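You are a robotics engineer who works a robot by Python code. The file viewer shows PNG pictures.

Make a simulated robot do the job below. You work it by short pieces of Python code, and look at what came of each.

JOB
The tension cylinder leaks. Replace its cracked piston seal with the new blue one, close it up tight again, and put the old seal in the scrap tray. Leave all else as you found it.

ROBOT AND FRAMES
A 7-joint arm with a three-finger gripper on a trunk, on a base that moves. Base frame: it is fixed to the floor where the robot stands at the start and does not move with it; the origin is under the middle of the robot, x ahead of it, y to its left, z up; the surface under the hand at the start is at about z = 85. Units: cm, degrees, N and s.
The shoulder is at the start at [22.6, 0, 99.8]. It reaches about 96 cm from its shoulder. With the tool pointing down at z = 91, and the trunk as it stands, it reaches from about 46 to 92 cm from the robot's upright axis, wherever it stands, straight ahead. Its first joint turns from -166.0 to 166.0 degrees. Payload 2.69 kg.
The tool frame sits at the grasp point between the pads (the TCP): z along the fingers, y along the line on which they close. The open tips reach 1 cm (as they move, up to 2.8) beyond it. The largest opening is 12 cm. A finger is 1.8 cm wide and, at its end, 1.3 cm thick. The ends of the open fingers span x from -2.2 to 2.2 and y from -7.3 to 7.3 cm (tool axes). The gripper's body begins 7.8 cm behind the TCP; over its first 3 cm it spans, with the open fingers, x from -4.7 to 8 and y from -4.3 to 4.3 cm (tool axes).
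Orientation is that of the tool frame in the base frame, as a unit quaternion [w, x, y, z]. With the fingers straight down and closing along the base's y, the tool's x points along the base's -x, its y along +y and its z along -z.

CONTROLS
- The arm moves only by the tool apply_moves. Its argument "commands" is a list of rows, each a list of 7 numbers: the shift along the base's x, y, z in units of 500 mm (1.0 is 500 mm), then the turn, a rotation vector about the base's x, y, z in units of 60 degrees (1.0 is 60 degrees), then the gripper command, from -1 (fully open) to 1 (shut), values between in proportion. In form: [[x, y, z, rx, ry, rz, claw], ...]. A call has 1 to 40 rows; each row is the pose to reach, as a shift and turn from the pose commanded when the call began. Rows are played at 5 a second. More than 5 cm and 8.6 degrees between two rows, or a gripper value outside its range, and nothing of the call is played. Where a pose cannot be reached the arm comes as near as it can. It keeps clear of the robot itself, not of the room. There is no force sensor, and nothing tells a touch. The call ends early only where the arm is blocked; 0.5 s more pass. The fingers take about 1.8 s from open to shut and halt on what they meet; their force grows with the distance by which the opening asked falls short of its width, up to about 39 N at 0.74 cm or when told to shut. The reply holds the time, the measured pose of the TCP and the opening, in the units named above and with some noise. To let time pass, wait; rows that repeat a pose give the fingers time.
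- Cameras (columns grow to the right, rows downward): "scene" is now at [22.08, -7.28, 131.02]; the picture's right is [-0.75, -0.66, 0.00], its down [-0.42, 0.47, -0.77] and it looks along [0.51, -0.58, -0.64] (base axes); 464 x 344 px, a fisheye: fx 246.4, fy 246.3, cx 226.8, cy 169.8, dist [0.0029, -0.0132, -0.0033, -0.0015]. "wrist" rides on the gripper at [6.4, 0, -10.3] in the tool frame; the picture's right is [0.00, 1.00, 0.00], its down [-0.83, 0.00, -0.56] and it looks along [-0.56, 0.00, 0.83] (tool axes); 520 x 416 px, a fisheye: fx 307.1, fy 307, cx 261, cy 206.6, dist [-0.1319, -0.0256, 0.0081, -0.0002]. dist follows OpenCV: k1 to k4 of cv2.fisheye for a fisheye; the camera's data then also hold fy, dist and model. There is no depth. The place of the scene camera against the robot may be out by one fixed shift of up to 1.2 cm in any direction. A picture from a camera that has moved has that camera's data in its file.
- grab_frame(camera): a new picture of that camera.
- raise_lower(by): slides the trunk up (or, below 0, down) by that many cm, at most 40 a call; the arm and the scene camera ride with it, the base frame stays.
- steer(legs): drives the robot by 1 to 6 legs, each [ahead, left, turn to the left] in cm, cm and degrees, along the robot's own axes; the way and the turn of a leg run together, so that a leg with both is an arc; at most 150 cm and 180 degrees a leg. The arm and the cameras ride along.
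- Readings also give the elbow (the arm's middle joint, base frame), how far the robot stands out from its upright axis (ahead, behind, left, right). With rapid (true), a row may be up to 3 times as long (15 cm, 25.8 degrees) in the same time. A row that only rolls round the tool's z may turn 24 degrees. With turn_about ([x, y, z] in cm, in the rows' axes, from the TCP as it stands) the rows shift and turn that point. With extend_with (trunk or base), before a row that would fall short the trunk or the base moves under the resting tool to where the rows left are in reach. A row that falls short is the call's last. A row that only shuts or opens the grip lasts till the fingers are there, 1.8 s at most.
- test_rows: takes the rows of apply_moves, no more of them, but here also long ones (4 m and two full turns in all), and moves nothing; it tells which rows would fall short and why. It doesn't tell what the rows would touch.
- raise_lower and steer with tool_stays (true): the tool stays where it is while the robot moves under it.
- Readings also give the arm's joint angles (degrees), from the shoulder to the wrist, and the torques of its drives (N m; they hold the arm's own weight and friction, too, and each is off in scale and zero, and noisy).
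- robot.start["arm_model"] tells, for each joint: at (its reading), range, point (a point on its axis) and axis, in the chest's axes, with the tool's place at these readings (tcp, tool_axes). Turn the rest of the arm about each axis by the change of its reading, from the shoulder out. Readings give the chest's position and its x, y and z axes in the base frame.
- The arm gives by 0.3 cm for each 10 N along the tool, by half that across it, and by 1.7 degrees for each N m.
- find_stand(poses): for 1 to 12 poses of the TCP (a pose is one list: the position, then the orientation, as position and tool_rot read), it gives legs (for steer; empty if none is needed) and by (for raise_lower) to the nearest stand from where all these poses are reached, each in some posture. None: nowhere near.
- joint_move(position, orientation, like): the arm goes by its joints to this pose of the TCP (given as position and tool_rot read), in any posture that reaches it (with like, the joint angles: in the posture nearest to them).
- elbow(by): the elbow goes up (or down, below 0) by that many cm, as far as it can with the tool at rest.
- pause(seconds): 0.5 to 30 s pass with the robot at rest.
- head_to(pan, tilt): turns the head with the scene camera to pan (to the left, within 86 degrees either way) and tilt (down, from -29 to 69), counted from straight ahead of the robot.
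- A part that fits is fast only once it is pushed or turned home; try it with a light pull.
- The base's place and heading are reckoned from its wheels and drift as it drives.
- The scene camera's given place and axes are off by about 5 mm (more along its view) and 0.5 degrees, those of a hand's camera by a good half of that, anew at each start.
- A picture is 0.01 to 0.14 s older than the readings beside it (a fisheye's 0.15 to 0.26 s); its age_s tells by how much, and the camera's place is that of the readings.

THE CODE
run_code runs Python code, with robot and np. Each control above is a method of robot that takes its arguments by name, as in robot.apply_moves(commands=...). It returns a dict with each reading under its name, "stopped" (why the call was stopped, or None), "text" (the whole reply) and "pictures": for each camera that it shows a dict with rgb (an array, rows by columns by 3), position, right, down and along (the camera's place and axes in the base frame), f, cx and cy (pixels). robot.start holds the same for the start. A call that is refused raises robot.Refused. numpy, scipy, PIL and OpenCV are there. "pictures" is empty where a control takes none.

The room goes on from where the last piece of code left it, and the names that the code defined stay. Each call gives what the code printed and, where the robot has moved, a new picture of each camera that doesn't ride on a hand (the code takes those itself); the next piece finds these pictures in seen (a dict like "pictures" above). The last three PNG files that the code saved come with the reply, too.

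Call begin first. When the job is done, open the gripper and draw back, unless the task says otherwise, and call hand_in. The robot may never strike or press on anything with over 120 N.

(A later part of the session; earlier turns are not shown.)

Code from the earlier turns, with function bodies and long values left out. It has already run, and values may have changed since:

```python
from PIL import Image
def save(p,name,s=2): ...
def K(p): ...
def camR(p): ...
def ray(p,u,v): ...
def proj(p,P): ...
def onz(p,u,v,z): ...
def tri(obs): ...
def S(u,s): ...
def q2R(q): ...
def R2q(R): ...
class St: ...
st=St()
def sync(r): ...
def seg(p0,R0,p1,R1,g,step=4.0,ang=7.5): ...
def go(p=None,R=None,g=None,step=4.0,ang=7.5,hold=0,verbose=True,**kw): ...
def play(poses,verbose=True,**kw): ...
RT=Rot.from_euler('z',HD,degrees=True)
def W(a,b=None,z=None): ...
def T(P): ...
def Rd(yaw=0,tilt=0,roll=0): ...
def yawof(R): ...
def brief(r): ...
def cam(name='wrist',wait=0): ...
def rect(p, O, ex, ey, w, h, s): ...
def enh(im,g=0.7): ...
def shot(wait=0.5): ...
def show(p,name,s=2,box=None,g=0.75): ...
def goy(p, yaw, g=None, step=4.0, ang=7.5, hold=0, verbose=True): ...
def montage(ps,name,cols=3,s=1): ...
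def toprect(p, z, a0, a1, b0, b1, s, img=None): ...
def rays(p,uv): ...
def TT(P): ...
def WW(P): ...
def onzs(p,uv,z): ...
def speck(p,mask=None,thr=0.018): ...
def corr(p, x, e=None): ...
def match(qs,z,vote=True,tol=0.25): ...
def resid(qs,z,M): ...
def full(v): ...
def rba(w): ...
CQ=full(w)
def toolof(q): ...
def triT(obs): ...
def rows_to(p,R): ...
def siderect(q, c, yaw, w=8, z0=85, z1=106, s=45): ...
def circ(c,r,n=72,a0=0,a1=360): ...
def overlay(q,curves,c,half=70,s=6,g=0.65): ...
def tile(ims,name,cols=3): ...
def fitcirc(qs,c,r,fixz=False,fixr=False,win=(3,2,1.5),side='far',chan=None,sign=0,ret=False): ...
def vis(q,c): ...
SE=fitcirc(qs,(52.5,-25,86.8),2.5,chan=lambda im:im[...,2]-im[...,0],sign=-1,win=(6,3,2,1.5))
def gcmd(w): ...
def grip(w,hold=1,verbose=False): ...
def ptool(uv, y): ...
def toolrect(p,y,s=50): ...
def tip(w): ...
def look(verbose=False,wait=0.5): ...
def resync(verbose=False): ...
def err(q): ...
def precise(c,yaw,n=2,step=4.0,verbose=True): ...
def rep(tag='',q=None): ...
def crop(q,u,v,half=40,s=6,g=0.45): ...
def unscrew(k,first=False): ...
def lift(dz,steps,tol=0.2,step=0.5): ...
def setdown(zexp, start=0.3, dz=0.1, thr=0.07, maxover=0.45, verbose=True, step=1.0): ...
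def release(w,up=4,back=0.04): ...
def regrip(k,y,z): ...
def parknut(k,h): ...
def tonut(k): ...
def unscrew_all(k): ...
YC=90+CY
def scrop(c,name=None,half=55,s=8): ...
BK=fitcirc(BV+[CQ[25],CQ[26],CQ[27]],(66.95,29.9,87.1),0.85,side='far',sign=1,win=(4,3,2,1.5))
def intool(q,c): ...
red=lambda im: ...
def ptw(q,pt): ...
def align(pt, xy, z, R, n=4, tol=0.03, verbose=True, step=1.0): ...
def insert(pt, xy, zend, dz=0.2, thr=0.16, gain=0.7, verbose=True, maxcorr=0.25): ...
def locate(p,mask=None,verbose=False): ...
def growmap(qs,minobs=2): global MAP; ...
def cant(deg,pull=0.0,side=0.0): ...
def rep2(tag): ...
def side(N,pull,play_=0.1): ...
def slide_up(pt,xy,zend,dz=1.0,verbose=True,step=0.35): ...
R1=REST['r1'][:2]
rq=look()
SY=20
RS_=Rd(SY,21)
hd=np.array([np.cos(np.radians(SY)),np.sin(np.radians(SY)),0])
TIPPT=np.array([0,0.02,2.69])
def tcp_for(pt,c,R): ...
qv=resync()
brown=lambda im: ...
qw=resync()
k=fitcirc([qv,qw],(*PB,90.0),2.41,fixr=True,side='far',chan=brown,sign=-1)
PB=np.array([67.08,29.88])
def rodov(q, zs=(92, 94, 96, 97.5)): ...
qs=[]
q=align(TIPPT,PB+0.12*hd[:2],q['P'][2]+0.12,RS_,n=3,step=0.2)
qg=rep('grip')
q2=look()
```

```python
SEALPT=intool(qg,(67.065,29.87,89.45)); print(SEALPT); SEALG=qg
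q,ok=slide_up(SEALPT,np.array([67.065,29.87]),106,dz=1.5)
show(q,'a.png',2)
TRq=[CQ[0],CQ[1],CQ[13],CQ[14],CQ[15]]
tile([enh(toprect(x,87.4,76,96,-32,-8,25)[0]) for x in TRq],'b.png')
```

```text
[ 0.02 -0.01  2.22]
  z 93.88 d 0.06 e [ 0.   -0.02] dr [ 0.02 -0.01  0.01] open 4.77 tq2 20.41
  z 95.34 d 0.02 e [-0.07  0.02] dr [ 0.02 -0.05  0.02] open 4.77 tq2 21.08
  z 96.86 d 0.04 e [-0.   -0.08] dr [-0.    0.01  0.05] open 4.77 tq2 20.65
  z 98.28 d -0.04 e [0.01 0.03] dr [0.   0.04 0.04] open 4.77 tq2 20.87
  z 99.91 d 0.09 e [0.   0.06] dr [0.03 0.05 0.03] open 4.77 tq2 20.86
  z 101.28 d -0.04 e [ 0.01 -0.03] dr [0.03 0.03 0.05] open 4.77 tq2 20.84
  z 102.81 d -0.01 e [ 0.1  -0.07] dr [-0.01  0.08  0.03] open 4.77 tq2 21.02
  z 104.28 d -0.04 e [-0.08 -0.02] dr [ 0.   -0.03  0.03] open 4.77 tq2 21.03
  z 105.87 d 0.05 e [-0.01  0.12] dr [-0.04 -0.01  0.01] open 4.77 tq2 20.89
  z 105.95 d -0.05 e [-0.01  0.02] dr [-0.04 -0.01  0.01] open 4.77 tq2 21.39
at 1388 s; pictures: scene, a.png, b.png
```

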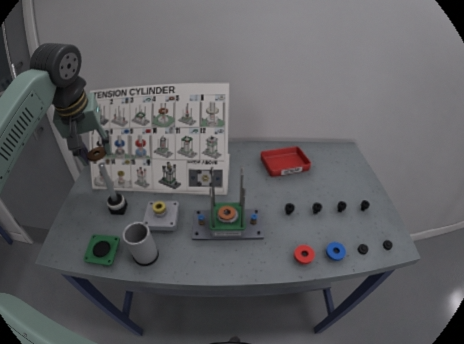

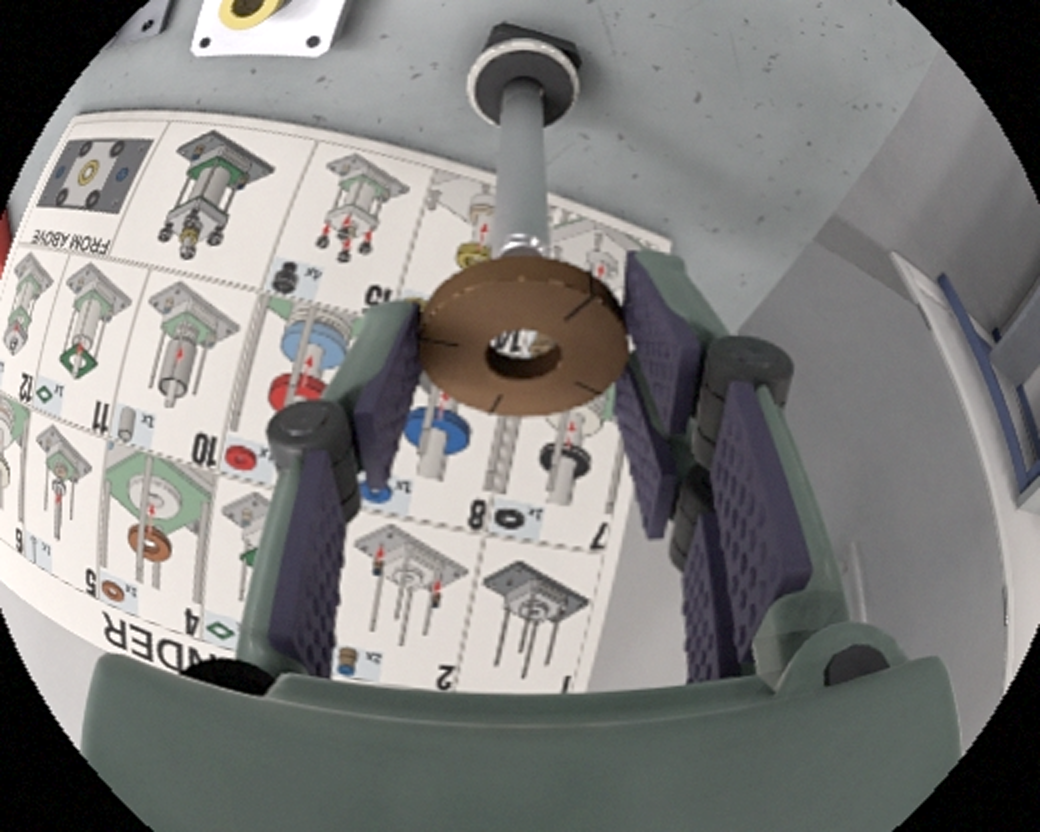

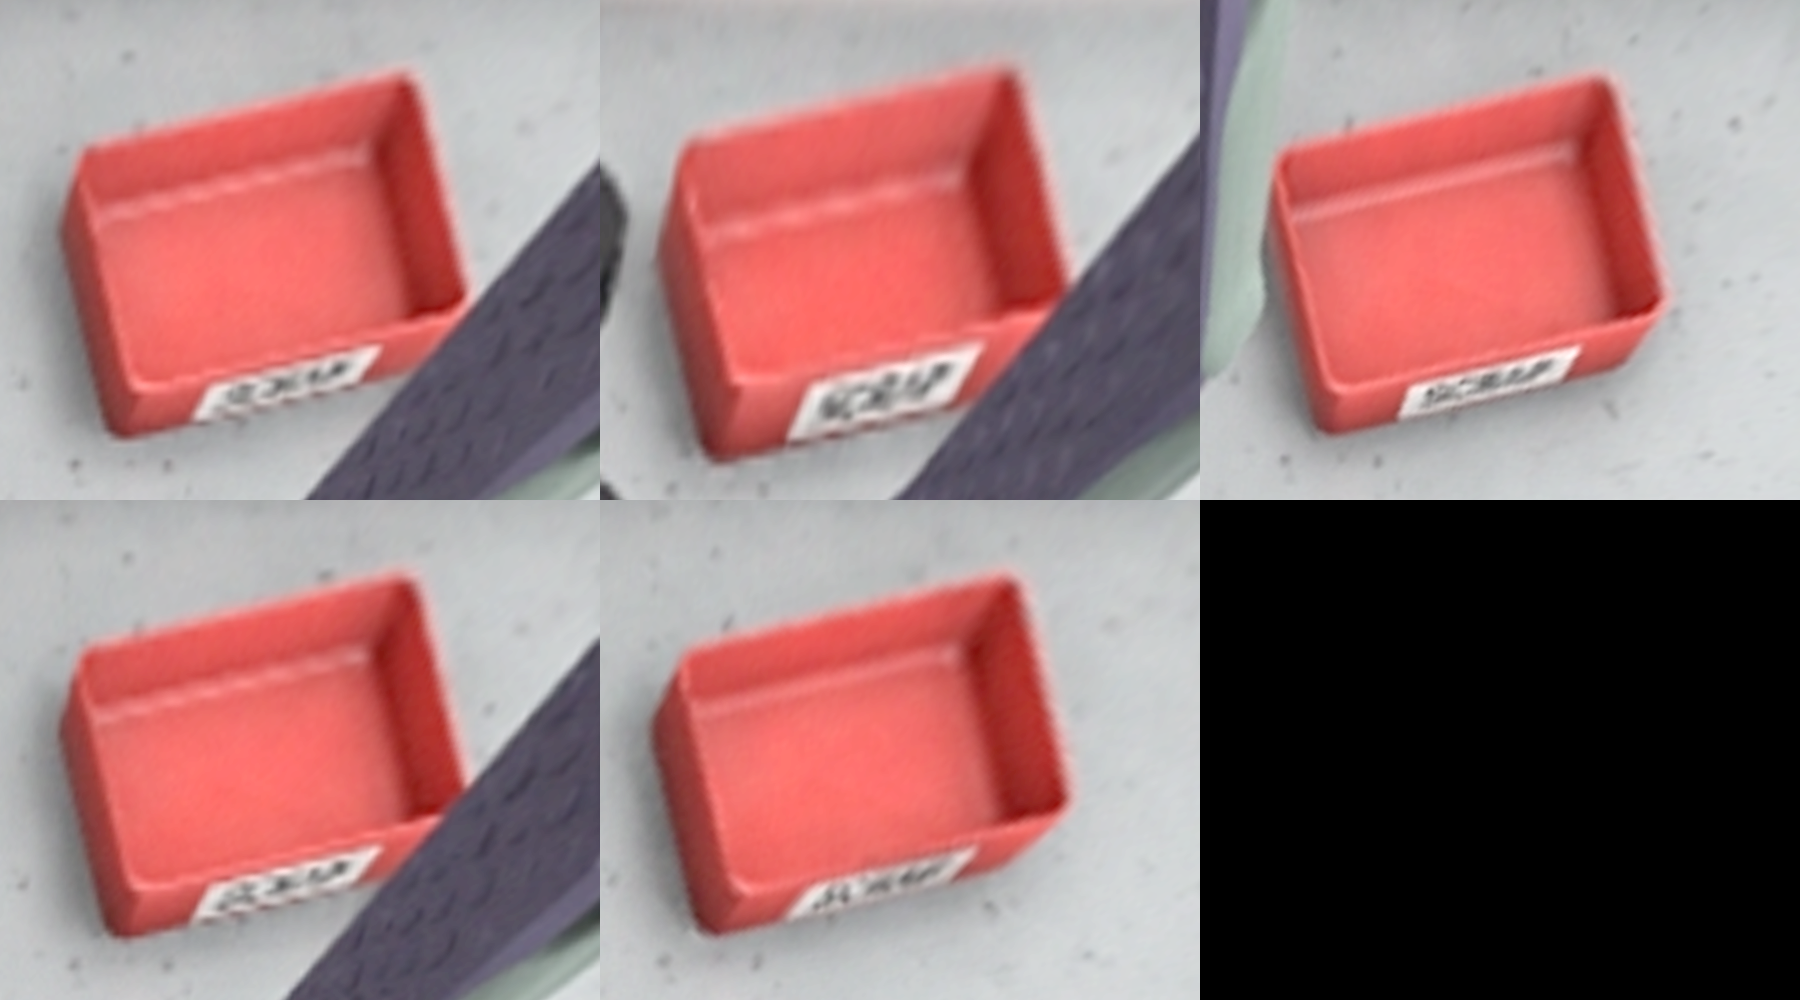

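```python
TC=np.array([86.8,-19.0]); RTr=Rd(14,11)
go(W(62,22,108),RS_,step=3,verbose=False); go(W(64,-15,108),Rd(14,18),step=3)
go(W(tcp_for(SEALPT,[*TC,93],RTr)),RTr,step=2.5); q=resync(True); show(q,'a.png',2)
Image.fromarray(enh(toprect(q,87.5,76,96,-31,-7,30)[0])).save('b.png')
```

```text
t 1391.8 T[ 63.92 -15.07 108.18] yaw 14.0 zax [0.303, 0.078, -0.95] open 4.77 j [-40, 118, 65, 110, 72, 102, 89] tq [-0.13, 15.73, -9.73, -3.24, 0.69, -0.12, 0.12] stop None
t 1394.4 T[ 86.36 -19.06  95.07] yaw 14.1 zax [0.187, 0.051, -0.981] open 4.77 j [-15, 105, 88, 64, 87, 93, 116] tq [-0.18, 28.18, -10.17, -1.69, 0.51, -0.28, 0.01] stop None
loc n 27 e [-0.   -0.1  -0.07  0.08 -0.04 -0.  ] tool [ 86.44 -18.99  95.01] minus cmd [ 0.04  0.09 -0.18]
at 1395 s; pictures: scene, a.png, b.png
```

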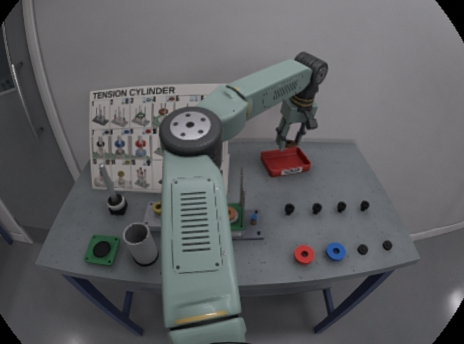

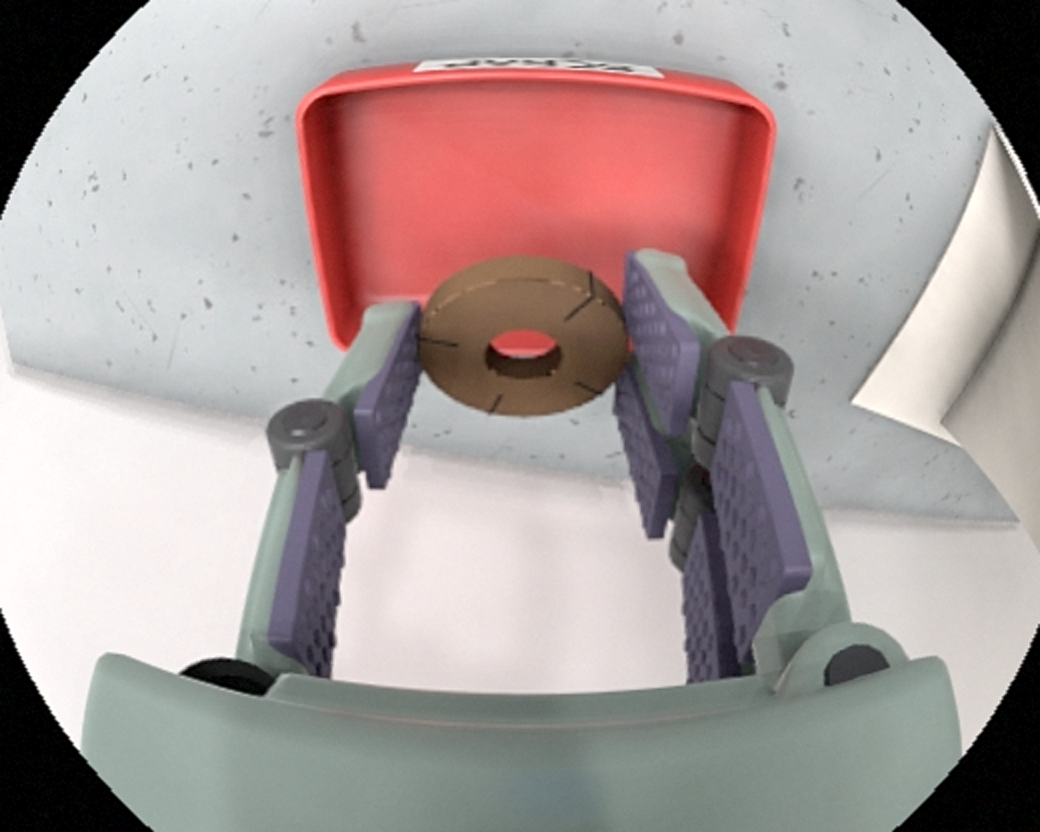

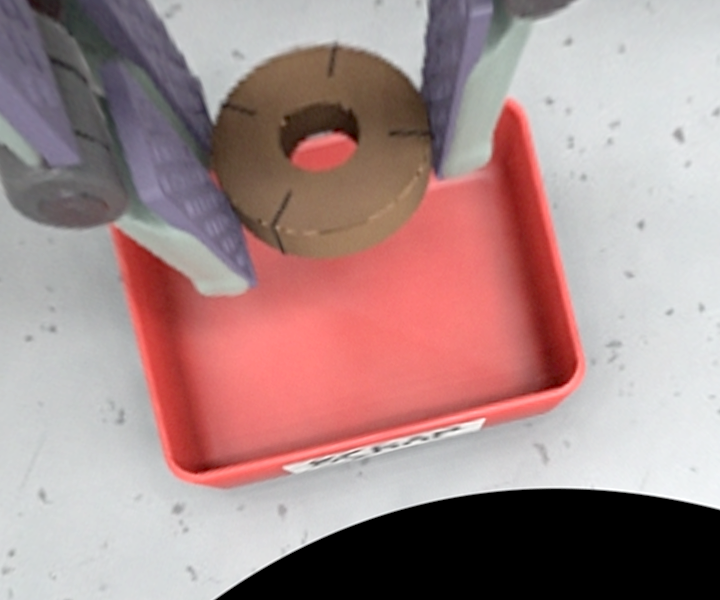

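```python
TC=np.array([86.5,-18.6])
go(W(tcp_for(SEALPT,[*TC,87.3],RTr)),RTr,step=1.2,verbose=False)
q=setdown(88.35,start=0.6,dz=0.12,thr=0.12,maxover=0.4,step=0.4)
go(st.p+[0,0,0.15],verbose=False); grip(5.8); go(st.p+[0,0,7],step=1.2,verbose=False); q=look(); show(q,'a.png',2)
go(W(70,-22,100),Rd(30,8),verbose=False); st.yaw=30
SC_=SE[:2].copy(); goy(W(*SC_,96),YC,verbose=False); q=resync()
blue=lambda im:im[...,2]-im[...,0]
k=fitcirc([q,rq],(*SC_,86.65),2.41,side='far',chan=blue,sign=-1)
Image.fromarray(overlay(q,[circ(k[:3],k[3],36)],k[:3],half=70,s=6)).save('b.png')
```

```text
contact at z 88.540 (expected 88.350) defl 0.23 P [ 86.03 -18.84  88.54] dr [-0.03 -0.07  0.  ]
circle [52.609, -25.259, 86.57, 2.417] n 74 med 0.09
at 1412 s; pictures: scene, a.png, b.png
```

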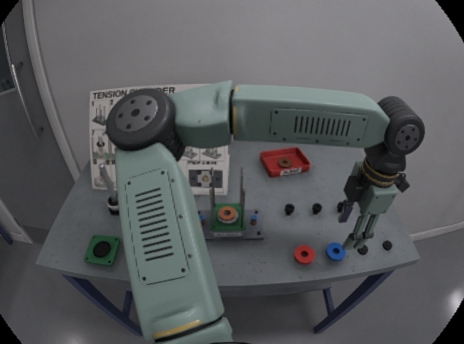

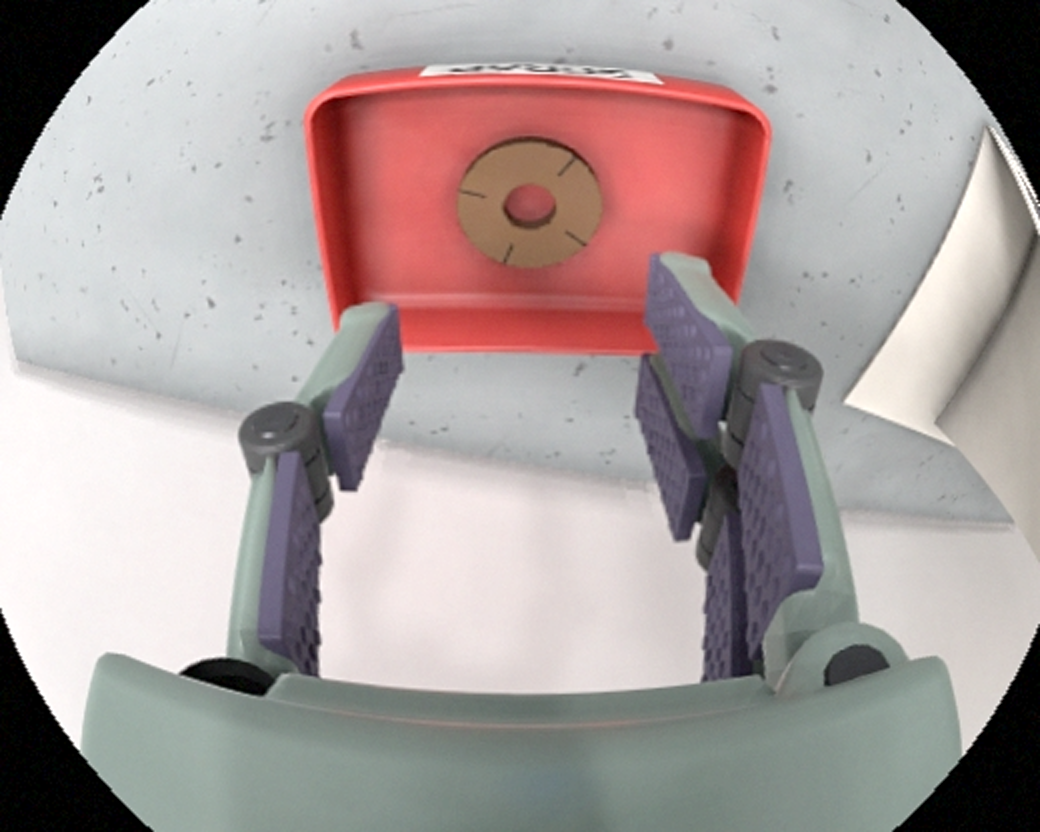

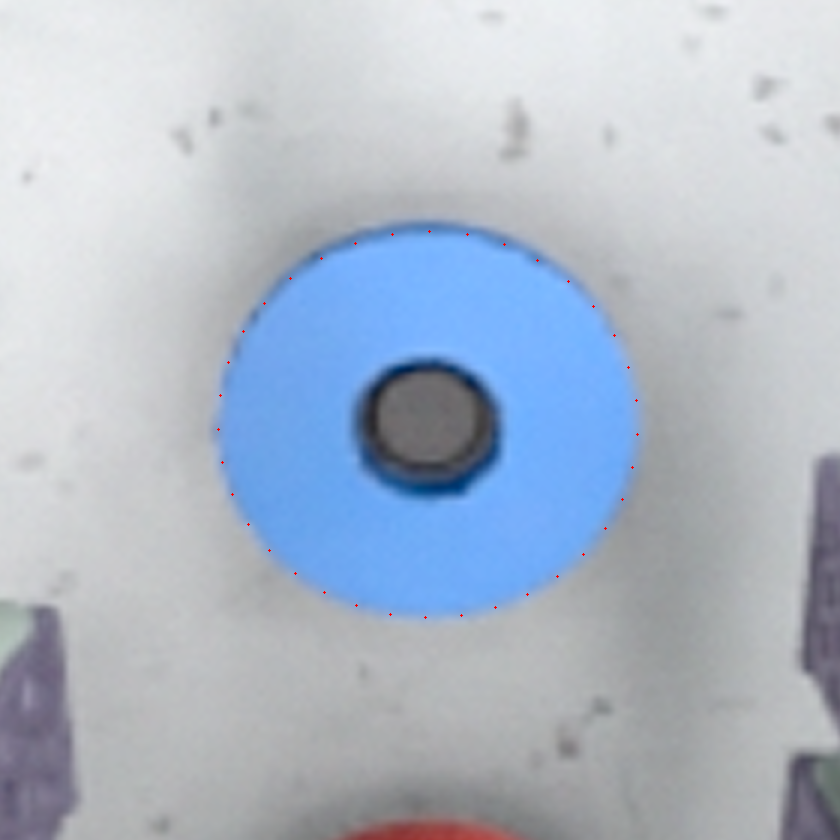

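```python
SC_=k[:2].copy()
goy(W(*SC_,96),40,verbose=False)
go(W(tcp_for(TIPPT,[*(SC_+0.1*hd[:2]),90],RS_)),RS_,step=1.5)
if st.ok:
    q=align(TIPPT,SC_+0.1*hd[:2],86.1+2.51+1.2,RS_,n=2,step=0.6)
    q=align(TIPPT,SC_+0.1*hd[:2],86.12+2.51,RS_,n=3,step=0.3); print(ptw(q,TIPPT))
    grip(4.3); qg=rep('grip'); NEWPT=intool(qg,(*SC_,86.26)); print(NEWPT)
    ok=lift(1.2,3); q2=look()
    c=ptw(q2,NEWPT)+[0,0,0.33]
    k=fitcirc([q2],c,2.415,fixr=True,side='far',chan=blue,sign=-1); print(c)
    tile([overlay(x,[circ(cc,2.41,36)],cc,half=100,s=3) for x,cc in ((q,(*SC_,86.59)),(qg,(*SC_,86.59)),(q2,c))],'a.png',cols=3)
```

```text
t 1414.7 T[ 51.78 -25.58  92.39] yaw 19.7 zax [0.337, 0.126, -0.933] open 5.75 j [-16, 109, 79, 129, 84, 101, 47] tq [-0.41, 16.69, -10.28, -2.58, 0.43, 0.59, 0.12] stop None
aligned e [-0.06  0.07] z 89.75 rot [0.11 0.1  0.03] n 100 it 1
aligned e [-0.08 -0.05] z 88.68 rot [0.1  0.11 0.03] n 95 it 2
[ 52.62 -25.27  86.17]
grip P [ 51.74 -25.63  88.7 ] d [ 0.01 -0.01  0.01] dr [-0.28  0.01  0.  ] open 4.71 tq [-0.14, 16.5, -9.58, -1.84, 0.45, 0.52, 0.08] n 88
[-0.02  0.06  2.61]
 lift 0.40 d [ 0.01  0.09 -0.09] dr [-0.29 -0.02 -0.01] open 4.71 n 91
 lift 0.80 d [ 0.01  0.04 -0.13] dr [-0.28 -0.01  0.01] open 4.71 n 92
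 lift 1.20 d [ 0.02  0.04 -0.13] dr [-0.28  0.02  0.02] open 4.71 n 93
circle [52.827, -25.2, 87.539, 2.415] n 34 med 0.09
[ 52.61 -25.22  87.64]
at 1426 s; pictures: scene, a.png
```

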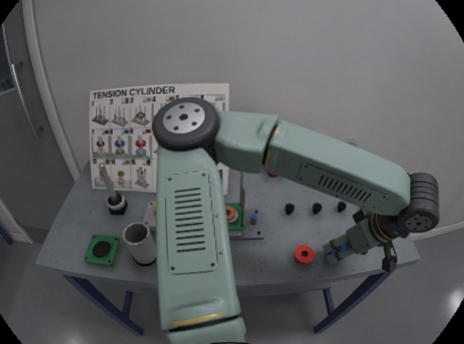

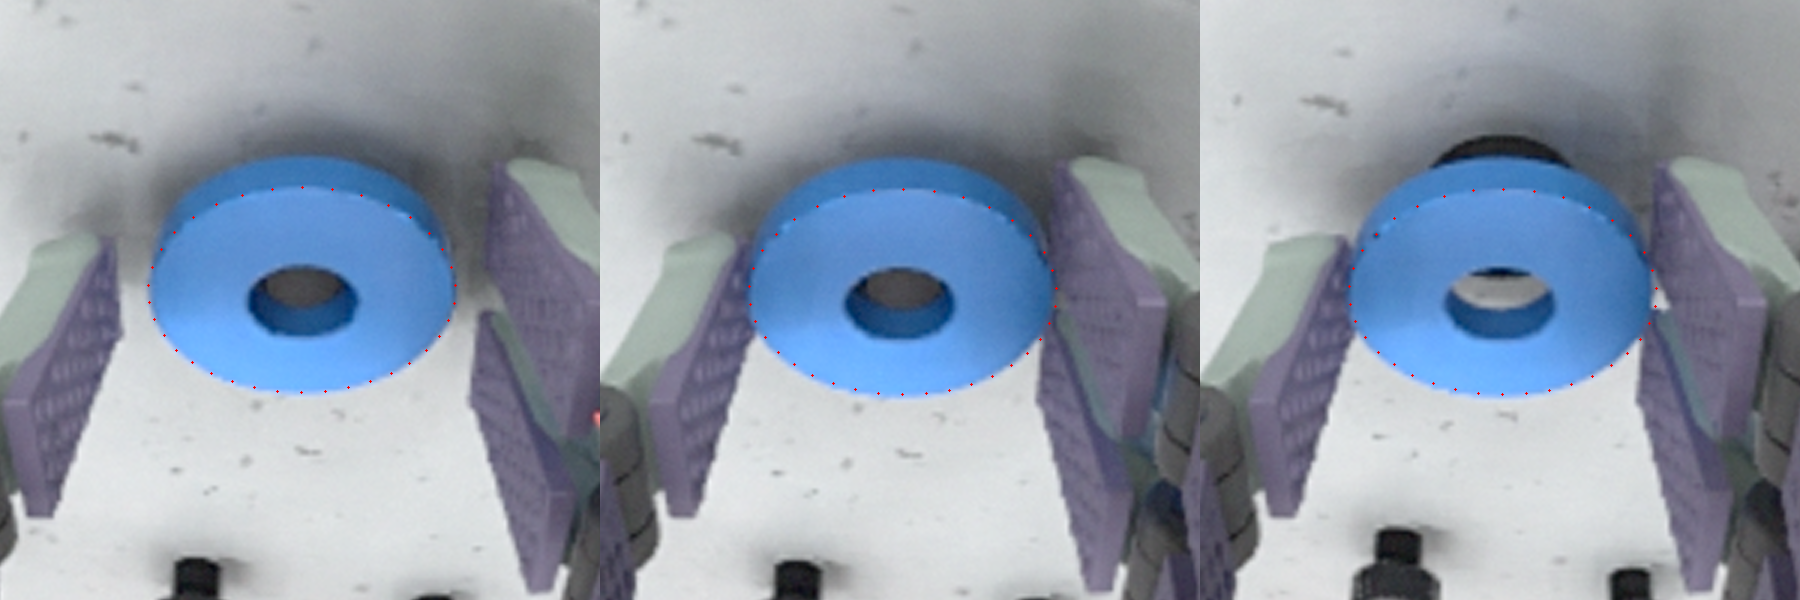

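```python
k=fitcirc([q2],c,2.415,fixr=True,fixz=True,side='far',chan=blue,sign=-1,win=(2,1.5)); k0=fitcirc([q],(*SC_,86.59),2.415,fixr=True,fixz=True,side='far',chan=blue,sign=-1,win=(2,1.5))
NEWPT=intool(q2,k[:3]-[0,0,0.33]-[*(k0[:2]-SC_),0]); print(NEWPT)
go(W(54,-24,107.5),RS_,step=2.5,verbose=False); go(W(62,22,108),RS_,step=3,verbose=False)
RV=[]
for off in [(4.5,0,0),(4,-3,0),(4,3,0)]:
    lat=np.array([-hd[1],hd[0],0])
    go(W(tcp_for(NEWPT,np.array([*PB,104.0])+off[0]*hd+off[1]*lat,RS_)),RS_,step=2,verbose=False); RV.append(look())
kk=fitcirc(RV+[resync()],(*PB,88.6),2.42,side='near',fixr=True)
kr=fitcirc(RV,(*PB,100.99),0.6,side='far',fixr=True,fixz=True)
def rodcurves(c,z=100.99): return [circ((*c,z),0.6,24),circ((*c,z-0.25),0.8,24)]
tile([overlay(x,rodcurves(PB)+[circ((*PB,88.6),2.42,36)],(*PB,96),half=90,s=3) for x in RV]+[overlay(x,rodcurves(PB),(*PB,101),half=30,s=9) for x in RV],'a.png',cols=3)
```

```text
circle [52.682, -25.254, 87.644, 2.415] n 34 med 0.23
circle [52.636, -25.248, 86.59, 2.415] n 34 med 0.16
[-0.04 -0.    2.62]
circle [67.008, 29.89, 87.958, 2.42] n 6 med 0.03
circle [67.051, 29.885, 100.99, 0.6] n 77 med 0.33
at 1438 s; pictures: scene, a.png
```

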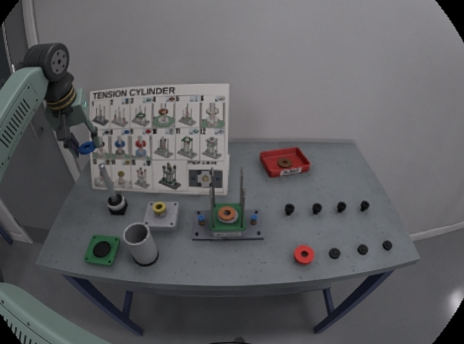

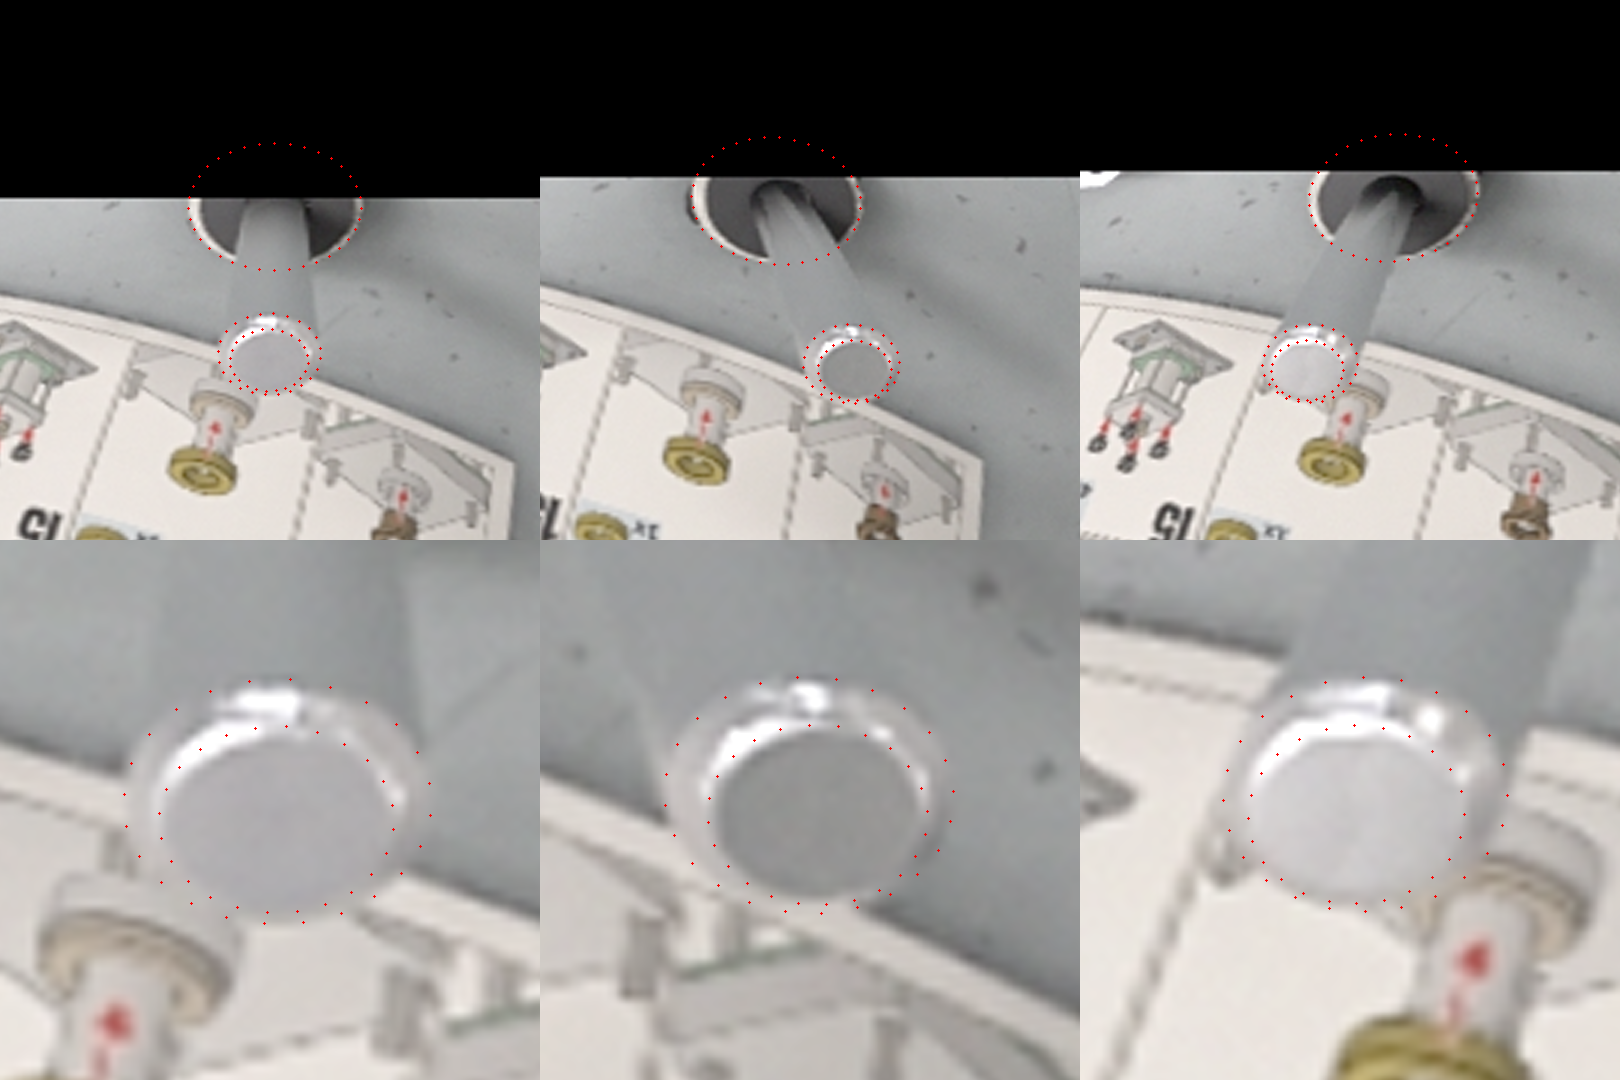

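```python
PB=np.array([67.07,29.885])
q=align(NEWPT,PB,104.5,RS_,step=1.0); qa=q
q,ok=insert(NEWPT,PB,102.4,dz=0.3,thr=0.2); qb=q
if ok: q,ok=insert(NEWPT,PB,92.8,dz=1.2,thr=0.25,maxcorr=0.4)
if ok: q,ok=insert(NEWPT,PB,91.5,dz=0.15,thr=0.25)
tile([overlay(x,[],ptw(x,NEWPT),half=100,s=3) for x in (qa,qb,q)],'a.png',cols=3)
```

```text
aligned e [-0.07  0.1 ] z 104.46 rot [-0.24  0.09 -0.05] n 59 it 3
  z 104.08 d -0.08 e [-0.04  0.04] dr [ 0.05 -0.08 -0.01] open 4.71
  z 103.83 d -0.03 e [0.   0.02] dr [0.04 0.03 0.01] open 4.71
  z 103.57 d 0.01 e [-0.    0.02] dr [ 0.05 -0.    0.01] open 4.71
  z 103.26 d -0.00 e [-0.01  0.02] dr [ 0.06 -0.03  0.02] open 4.71
  z 102.95 d -0.00 e [0.01 0.02] dr [0.08 0.01 0.04] open 4.71
  z 102.63 d -0.03 e [ 0.02 -0.06] dr [0.05 0.01 0.01] open 4.71
  z 102.42 d 0.02 e [0.02 0.06] dr [0.01 0.03 0.  ] open 4.71
  z 101.27 d 0.07 e [ 0.01 -0.01] dr [0.02 0.04 0.  ] open 4.71
  z 100.03 d 0.03 e [0.02 0.07] dr [ 0.08 -0.    0.02] open 4.71
  z 98.81 d 0.01 e [-0.05 -0.09] dr [ 0.06 -0.04  0.02] open 4.71
  z 97.57 d -0.03 e [ 0.05 -0.06] dr [ 0.09 -0.06  0.01] open 4.71
  z 96.31 d -0.09 e [ 0.05 -0.07] dr [ 0.04 -0.02  0.02] open 4.71
  z 95.13 d -0.07 e [-0.06 -0.04] dr [0.07 0.   0.02] open 4.71
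  z 93.86 d -0.14 e [0.03 0.07] dr [ 0.05  0.03 -0.  ] open 4.71
  z 92.78 d -0.02 e [-0.04  0.04] dr [0.06 0.03 0.01] open 4.71
  z 92.65 d -0.00 e [-0.03  0.04] dr [ 0.06 -0.02  0.  ] open 4.71
  z 92.44 d -0.06 e [-0.02  0.03] dr [ 0.06 -0.    0.01] open 4.71
  z 92.29 d -0.06 e [0.02 0.04] dr [ 0.07 -0.01  0.01] open 4.71
  z 92.18 d -0.02 e [ 0.03 -0.06] dr [0.08 0.02 0.02] open 4.71
  z 92.01 d -0.04 e [-0.02  0.01] dr [ 0.08 -0.01  0.01] open 4.71
  z 91.99 d 0.09 e [-0.05  0.02] dr [0.11 0.   0.02] open 4.71
  z 91.97 d 0.22 e [-0.06  0.01] dr [ 0.15 -0.14  0.  ] open 4.71
  z 91.96 d 0.36 e [-0.    0.01] dr [ 0.24 -0.12  0.06] open 4.71
at 1473 s; pictures: scene, a.png
```

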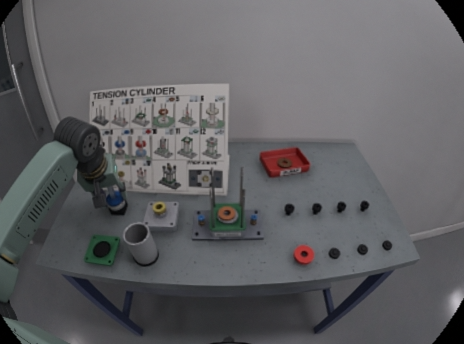

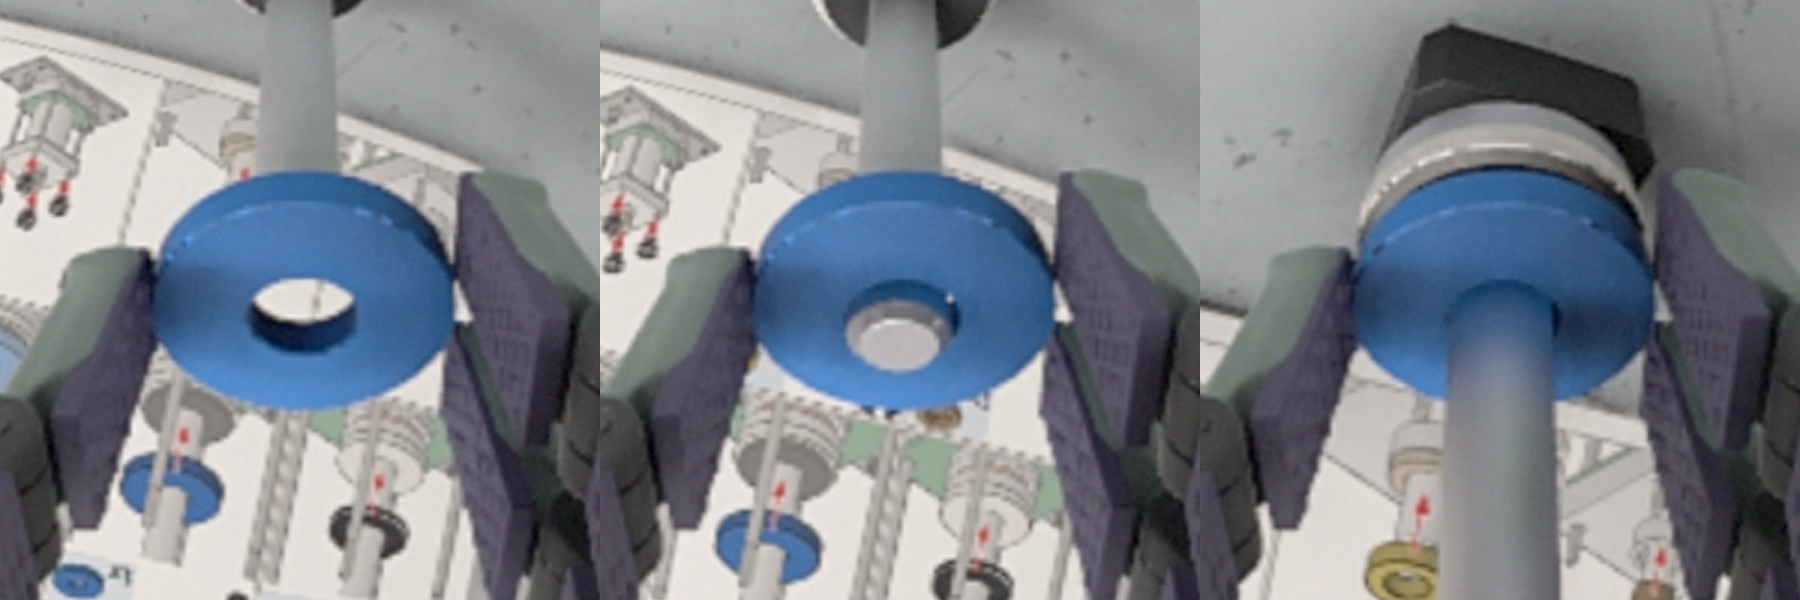

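```python
go(st.p+[0,0,0.3],verbose=False); grip(5.8); q=resync()
go(st.p+RT.apply(-1.5*hd),step=0.5,verbose=False); s5=look()
Image.fromarray(np.hstack([siderect(s5,PB-2.35*hd[:2],SY,w=3.5,z0=86,z1=93,s=110),siderect(qw,PB-2.35*hd[:2],SY,w=3.5,z0=86,z1=93,s=110)])).save('a.png')
go(st.p+RT.apply(-1.5*hd)+[0,0,16],step=1.5,verbose=False); st.yaw=20
goy(W(58,15,108),50,verbose=False); goy(W(*R1,107),YC,verbose=False); goy(W(*R1,93),YC,verbose=False); q=resync()
k=fitcirc([q,rq],(*R1,86.65),2.35,side='far',chan=red,sign=-1); RC=k[:2].copy()
precise((*RC,90),YC,step=1); q=precise((*RC,89.02),YC,step=0.4,n=3)
grip(0); qg=rep('grip'); ok=lift(1.2,2); q2=look()
k=fitcirc([q2],(*q2['P'][:2],k[2]+q2['P'][2]-qg['P'][2]),k[3],fixr=True,fixz=True,side='far',chan=red,sign=-1); REDPT=intool(q2,k[:3]); print(REDPT); REDG=qg
Image.fromarray(overlay(q2,[circ(k[:3],k[3],36)],k[:3],half=90,s=4)).save('b.png')
```

```text
circle [52.524, -17.271, 86.677, 2.361] n 74 med 0.1
at [ 52.58 -17.29  89.97] off [ 0.05 -0.02 -0.03] rot [0.02 0.   0.08] n 89 j [-39, 106, 79, 131, 70, 87, -4]
at [ 52.52 -17.35  88.95] off [-0.01 -0.07 -0.07] rot [0.06 0.01 0.1 ] n 81 j [-39, 106, 80, 132, 72, 86, -4]
grip P [ 52.51 -17.35  88.97] d [-0.01 -0.08 -0.05] dr [ 0.03 -0.    0.1 ] open 4.65 tq [-0.32, 15.52, -9.62, -1.67, -0.01, 0.0, 0.04] n 82
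 lift 0.60 d [-0.01 -0.08 -0.06] dr [ 0.04 -0.02  0.09] open 4.65 n 82
 lift 1.20 d [-0.03 -0.07 -0.11] dr [-0.01 -0.01  0.06] open 4.65 n 91
circle [52.476, -17.26, 87.815, 2.36] n 37 med 0.14
[-0.08  0.02  2.29]
at 1498 s; pictures: scene, a.png, b.png
```

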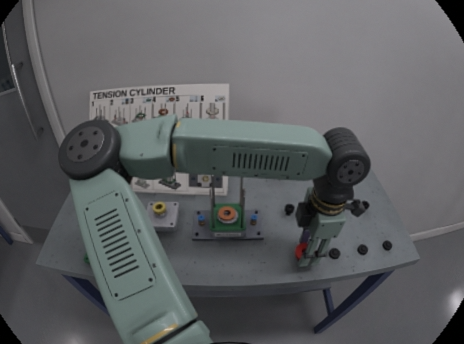

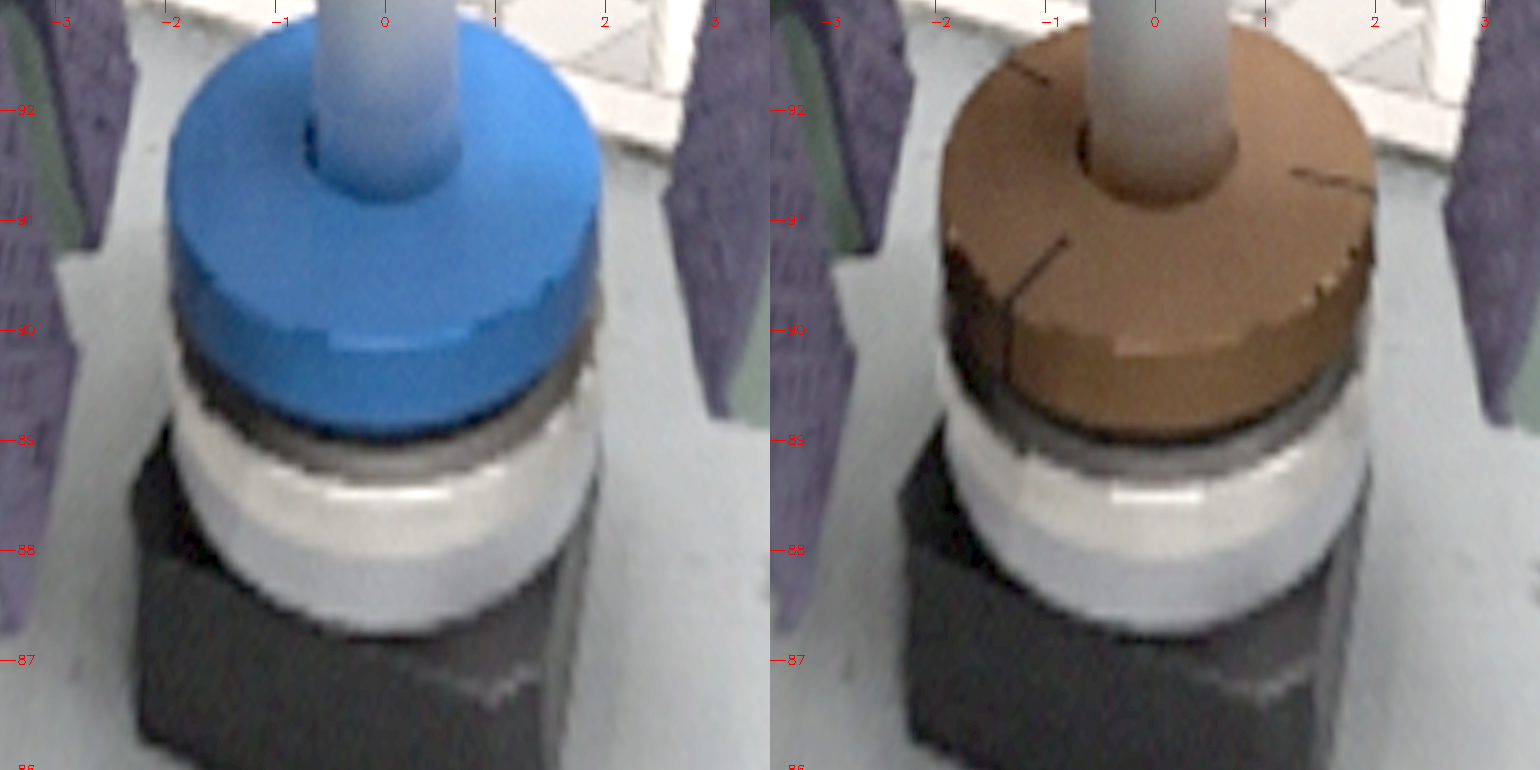

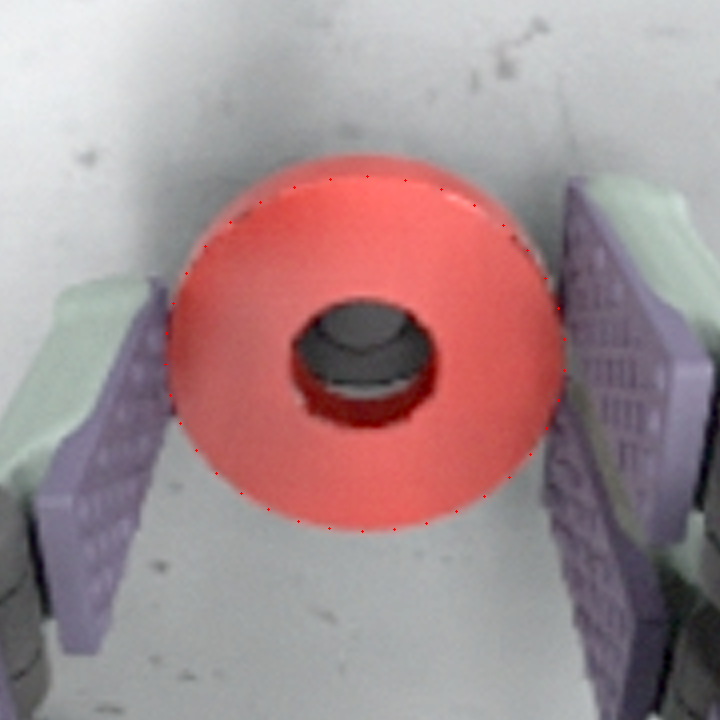

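```python
goy(W(*R1,107),YC,step=3,verbose=False); goy(W(62,22,108),YC,step=3,verbose=False)
RV=[]
for off in [(0,3.5),(2,3),(-2,3)]:
    goy(W(PB[0]+off[0],PB[1]+off[1],106),YC,step=2,verbose=False); RV.append(look())
kr=fitcirc(RV,(*PB,100.99),0.58,side='all',fixr=True,fixz=True); kb=fitcirc(RV,(*PB,89.88),2.415,side='far',fixr=True,chan=blue,sign=-1)
tile([overlay(x,rodcurves(kr[:2]),(*PB,101),half=30,s=9) for x in RV],'b.png',cols=3)
print(kr[:2]-PB)
if np.linalg.norm(kr[:2]-PB)<0.15:
    PT=kr[:2].copy()
    resync(); q=align(REDPT,PT,104.7,Rd(YC),step=1.0); qa=q
    q,ok=insert(REDPT,PT,102.6,dz=0.3,thr=0.2); qb=q
    if ok: q,ok=insert(REDPT,kb[:2],93.8,dz=1.2,thr=0.25,maxcorr=0.4)
    if ok: q,ok=insert(REDPT,kb[:2],92.6,dz=0.12,thr=0.3)
    tile([overlay(x,[],ptw(x,REDPT),half=100,s=3) for x in (qa,qb,q)],'a.png',cols=3)
```

```text
circle [67.036, 29.946, 100.99, 0.592] n 156 med 0.37
circle [67.054, 29.924, 89.8, 2.415] n 102 med 0.1
[-0.03  0.06]
aligned e [-0.05  0.02] z 104.79 rot [ 0.07 -0.07 -0.03] n 29 it 3
  z 104.45 d -0.04 e [ 0.02 -0.06] dr [0.06 0.02 0.04] open 4.65
  z 104.16 d -0.03 e [0.01 0.1 ] dr [-0.07 -0.02  0.03] open 4.65
  z 103.82 d -0.07 e [ 0.01 -0.04] dr [0.04 0.   0.07] open 4.65
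  z 103.58 d -0.01 e [ 0.01 -0.04] dr [ 0.   -0.01  0.08] open 4.65
  z 103.27 d -0.02 e [ 0.02 -0.04] dr [-0.02 -0.01  0.07] open 4.65
  z 102.95 d -0.04 e [ 0.02 -0.03] dr [ 0.01 -0.01  0.09] open 4.65
  z 102.63 d -0.06 e [0.04 0.07] dr [-0.05  0.03  0.08] open 4.65
  z 102.50 d -0.10 e [-0.07 -0.04] dr [-0.   -0.01  0.06] open 4.65
  z 101.37 d -0.03 e [-0.03 -0.06] dr [ 0.03 -0.01  0.04] open 4.65
  z 100.17 d -0.03 e [-0.12  0.04] dr [-0.   -0.03  0.05] open 4.65
  z 98.91 d -0.09 e [-0.01  0.09] dr [0.02 0.01 0.05] open 4.65
  z 97.68 d -0.12 e [0.01 0.1 ] dr [-0.06 -0.02  0.06] open 4.65
  z 96.47 d -0.13 e [ 0.11 -0.05] dr [-0.03  0.04  0.08] open 4.65
  z 95.30 d -0.10 e [ 0.02 -0.07] dr [-0.07  0.01  0.06] open 4.65
  z 94.06 d -0.14 e [ 0.02 -0.05] dr [-0.06 -0.05  0.09] open 4.65
  z 93.71 d -0.09 e [-0.07  0.04] dr [-0.08  0.02  0.05] open 4.65
  z 93.65 d -0.03 e [0.04 0.05] dr [-0.03  0.03  0.04] open 4.65
  z 93.43 d -0.13 e [0.04 0.04] dr [-0.07  0.02  0.09] open 4.65
  z 93.34 d -0.10 e [-0.   -0.07] dr [-0.07 -0.    0.09] open 4.65
  z 93.23 d -0.09 e [ 0.   -0.08] dr [-0.    0.03  0.05] open 4.65
  z 93.10 d -0.10 e [0.01 0.03] dr [-0.05  0.02  0.06] open 4.65
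  z 93.07 d -0.01 e [0.03 0.  ] dr [-0.12 -0.04  0.05] open 4.65
  z 93.08 d 0.12 e [0.02 0.  ] dr [-0.05 -0.09  0.07] open 4.65
  z 93.09 d 0.25 e [ 0.01 -0.  ] dr [-0.01 -0.17  0.08] open 4.65
  z 93.08 d 0.36 e [ 0.02 -0.01] dr [ 0.04 -0.16  0.11] open 4.65
at 1548 s; pictures: scene, b.png, a.png
```

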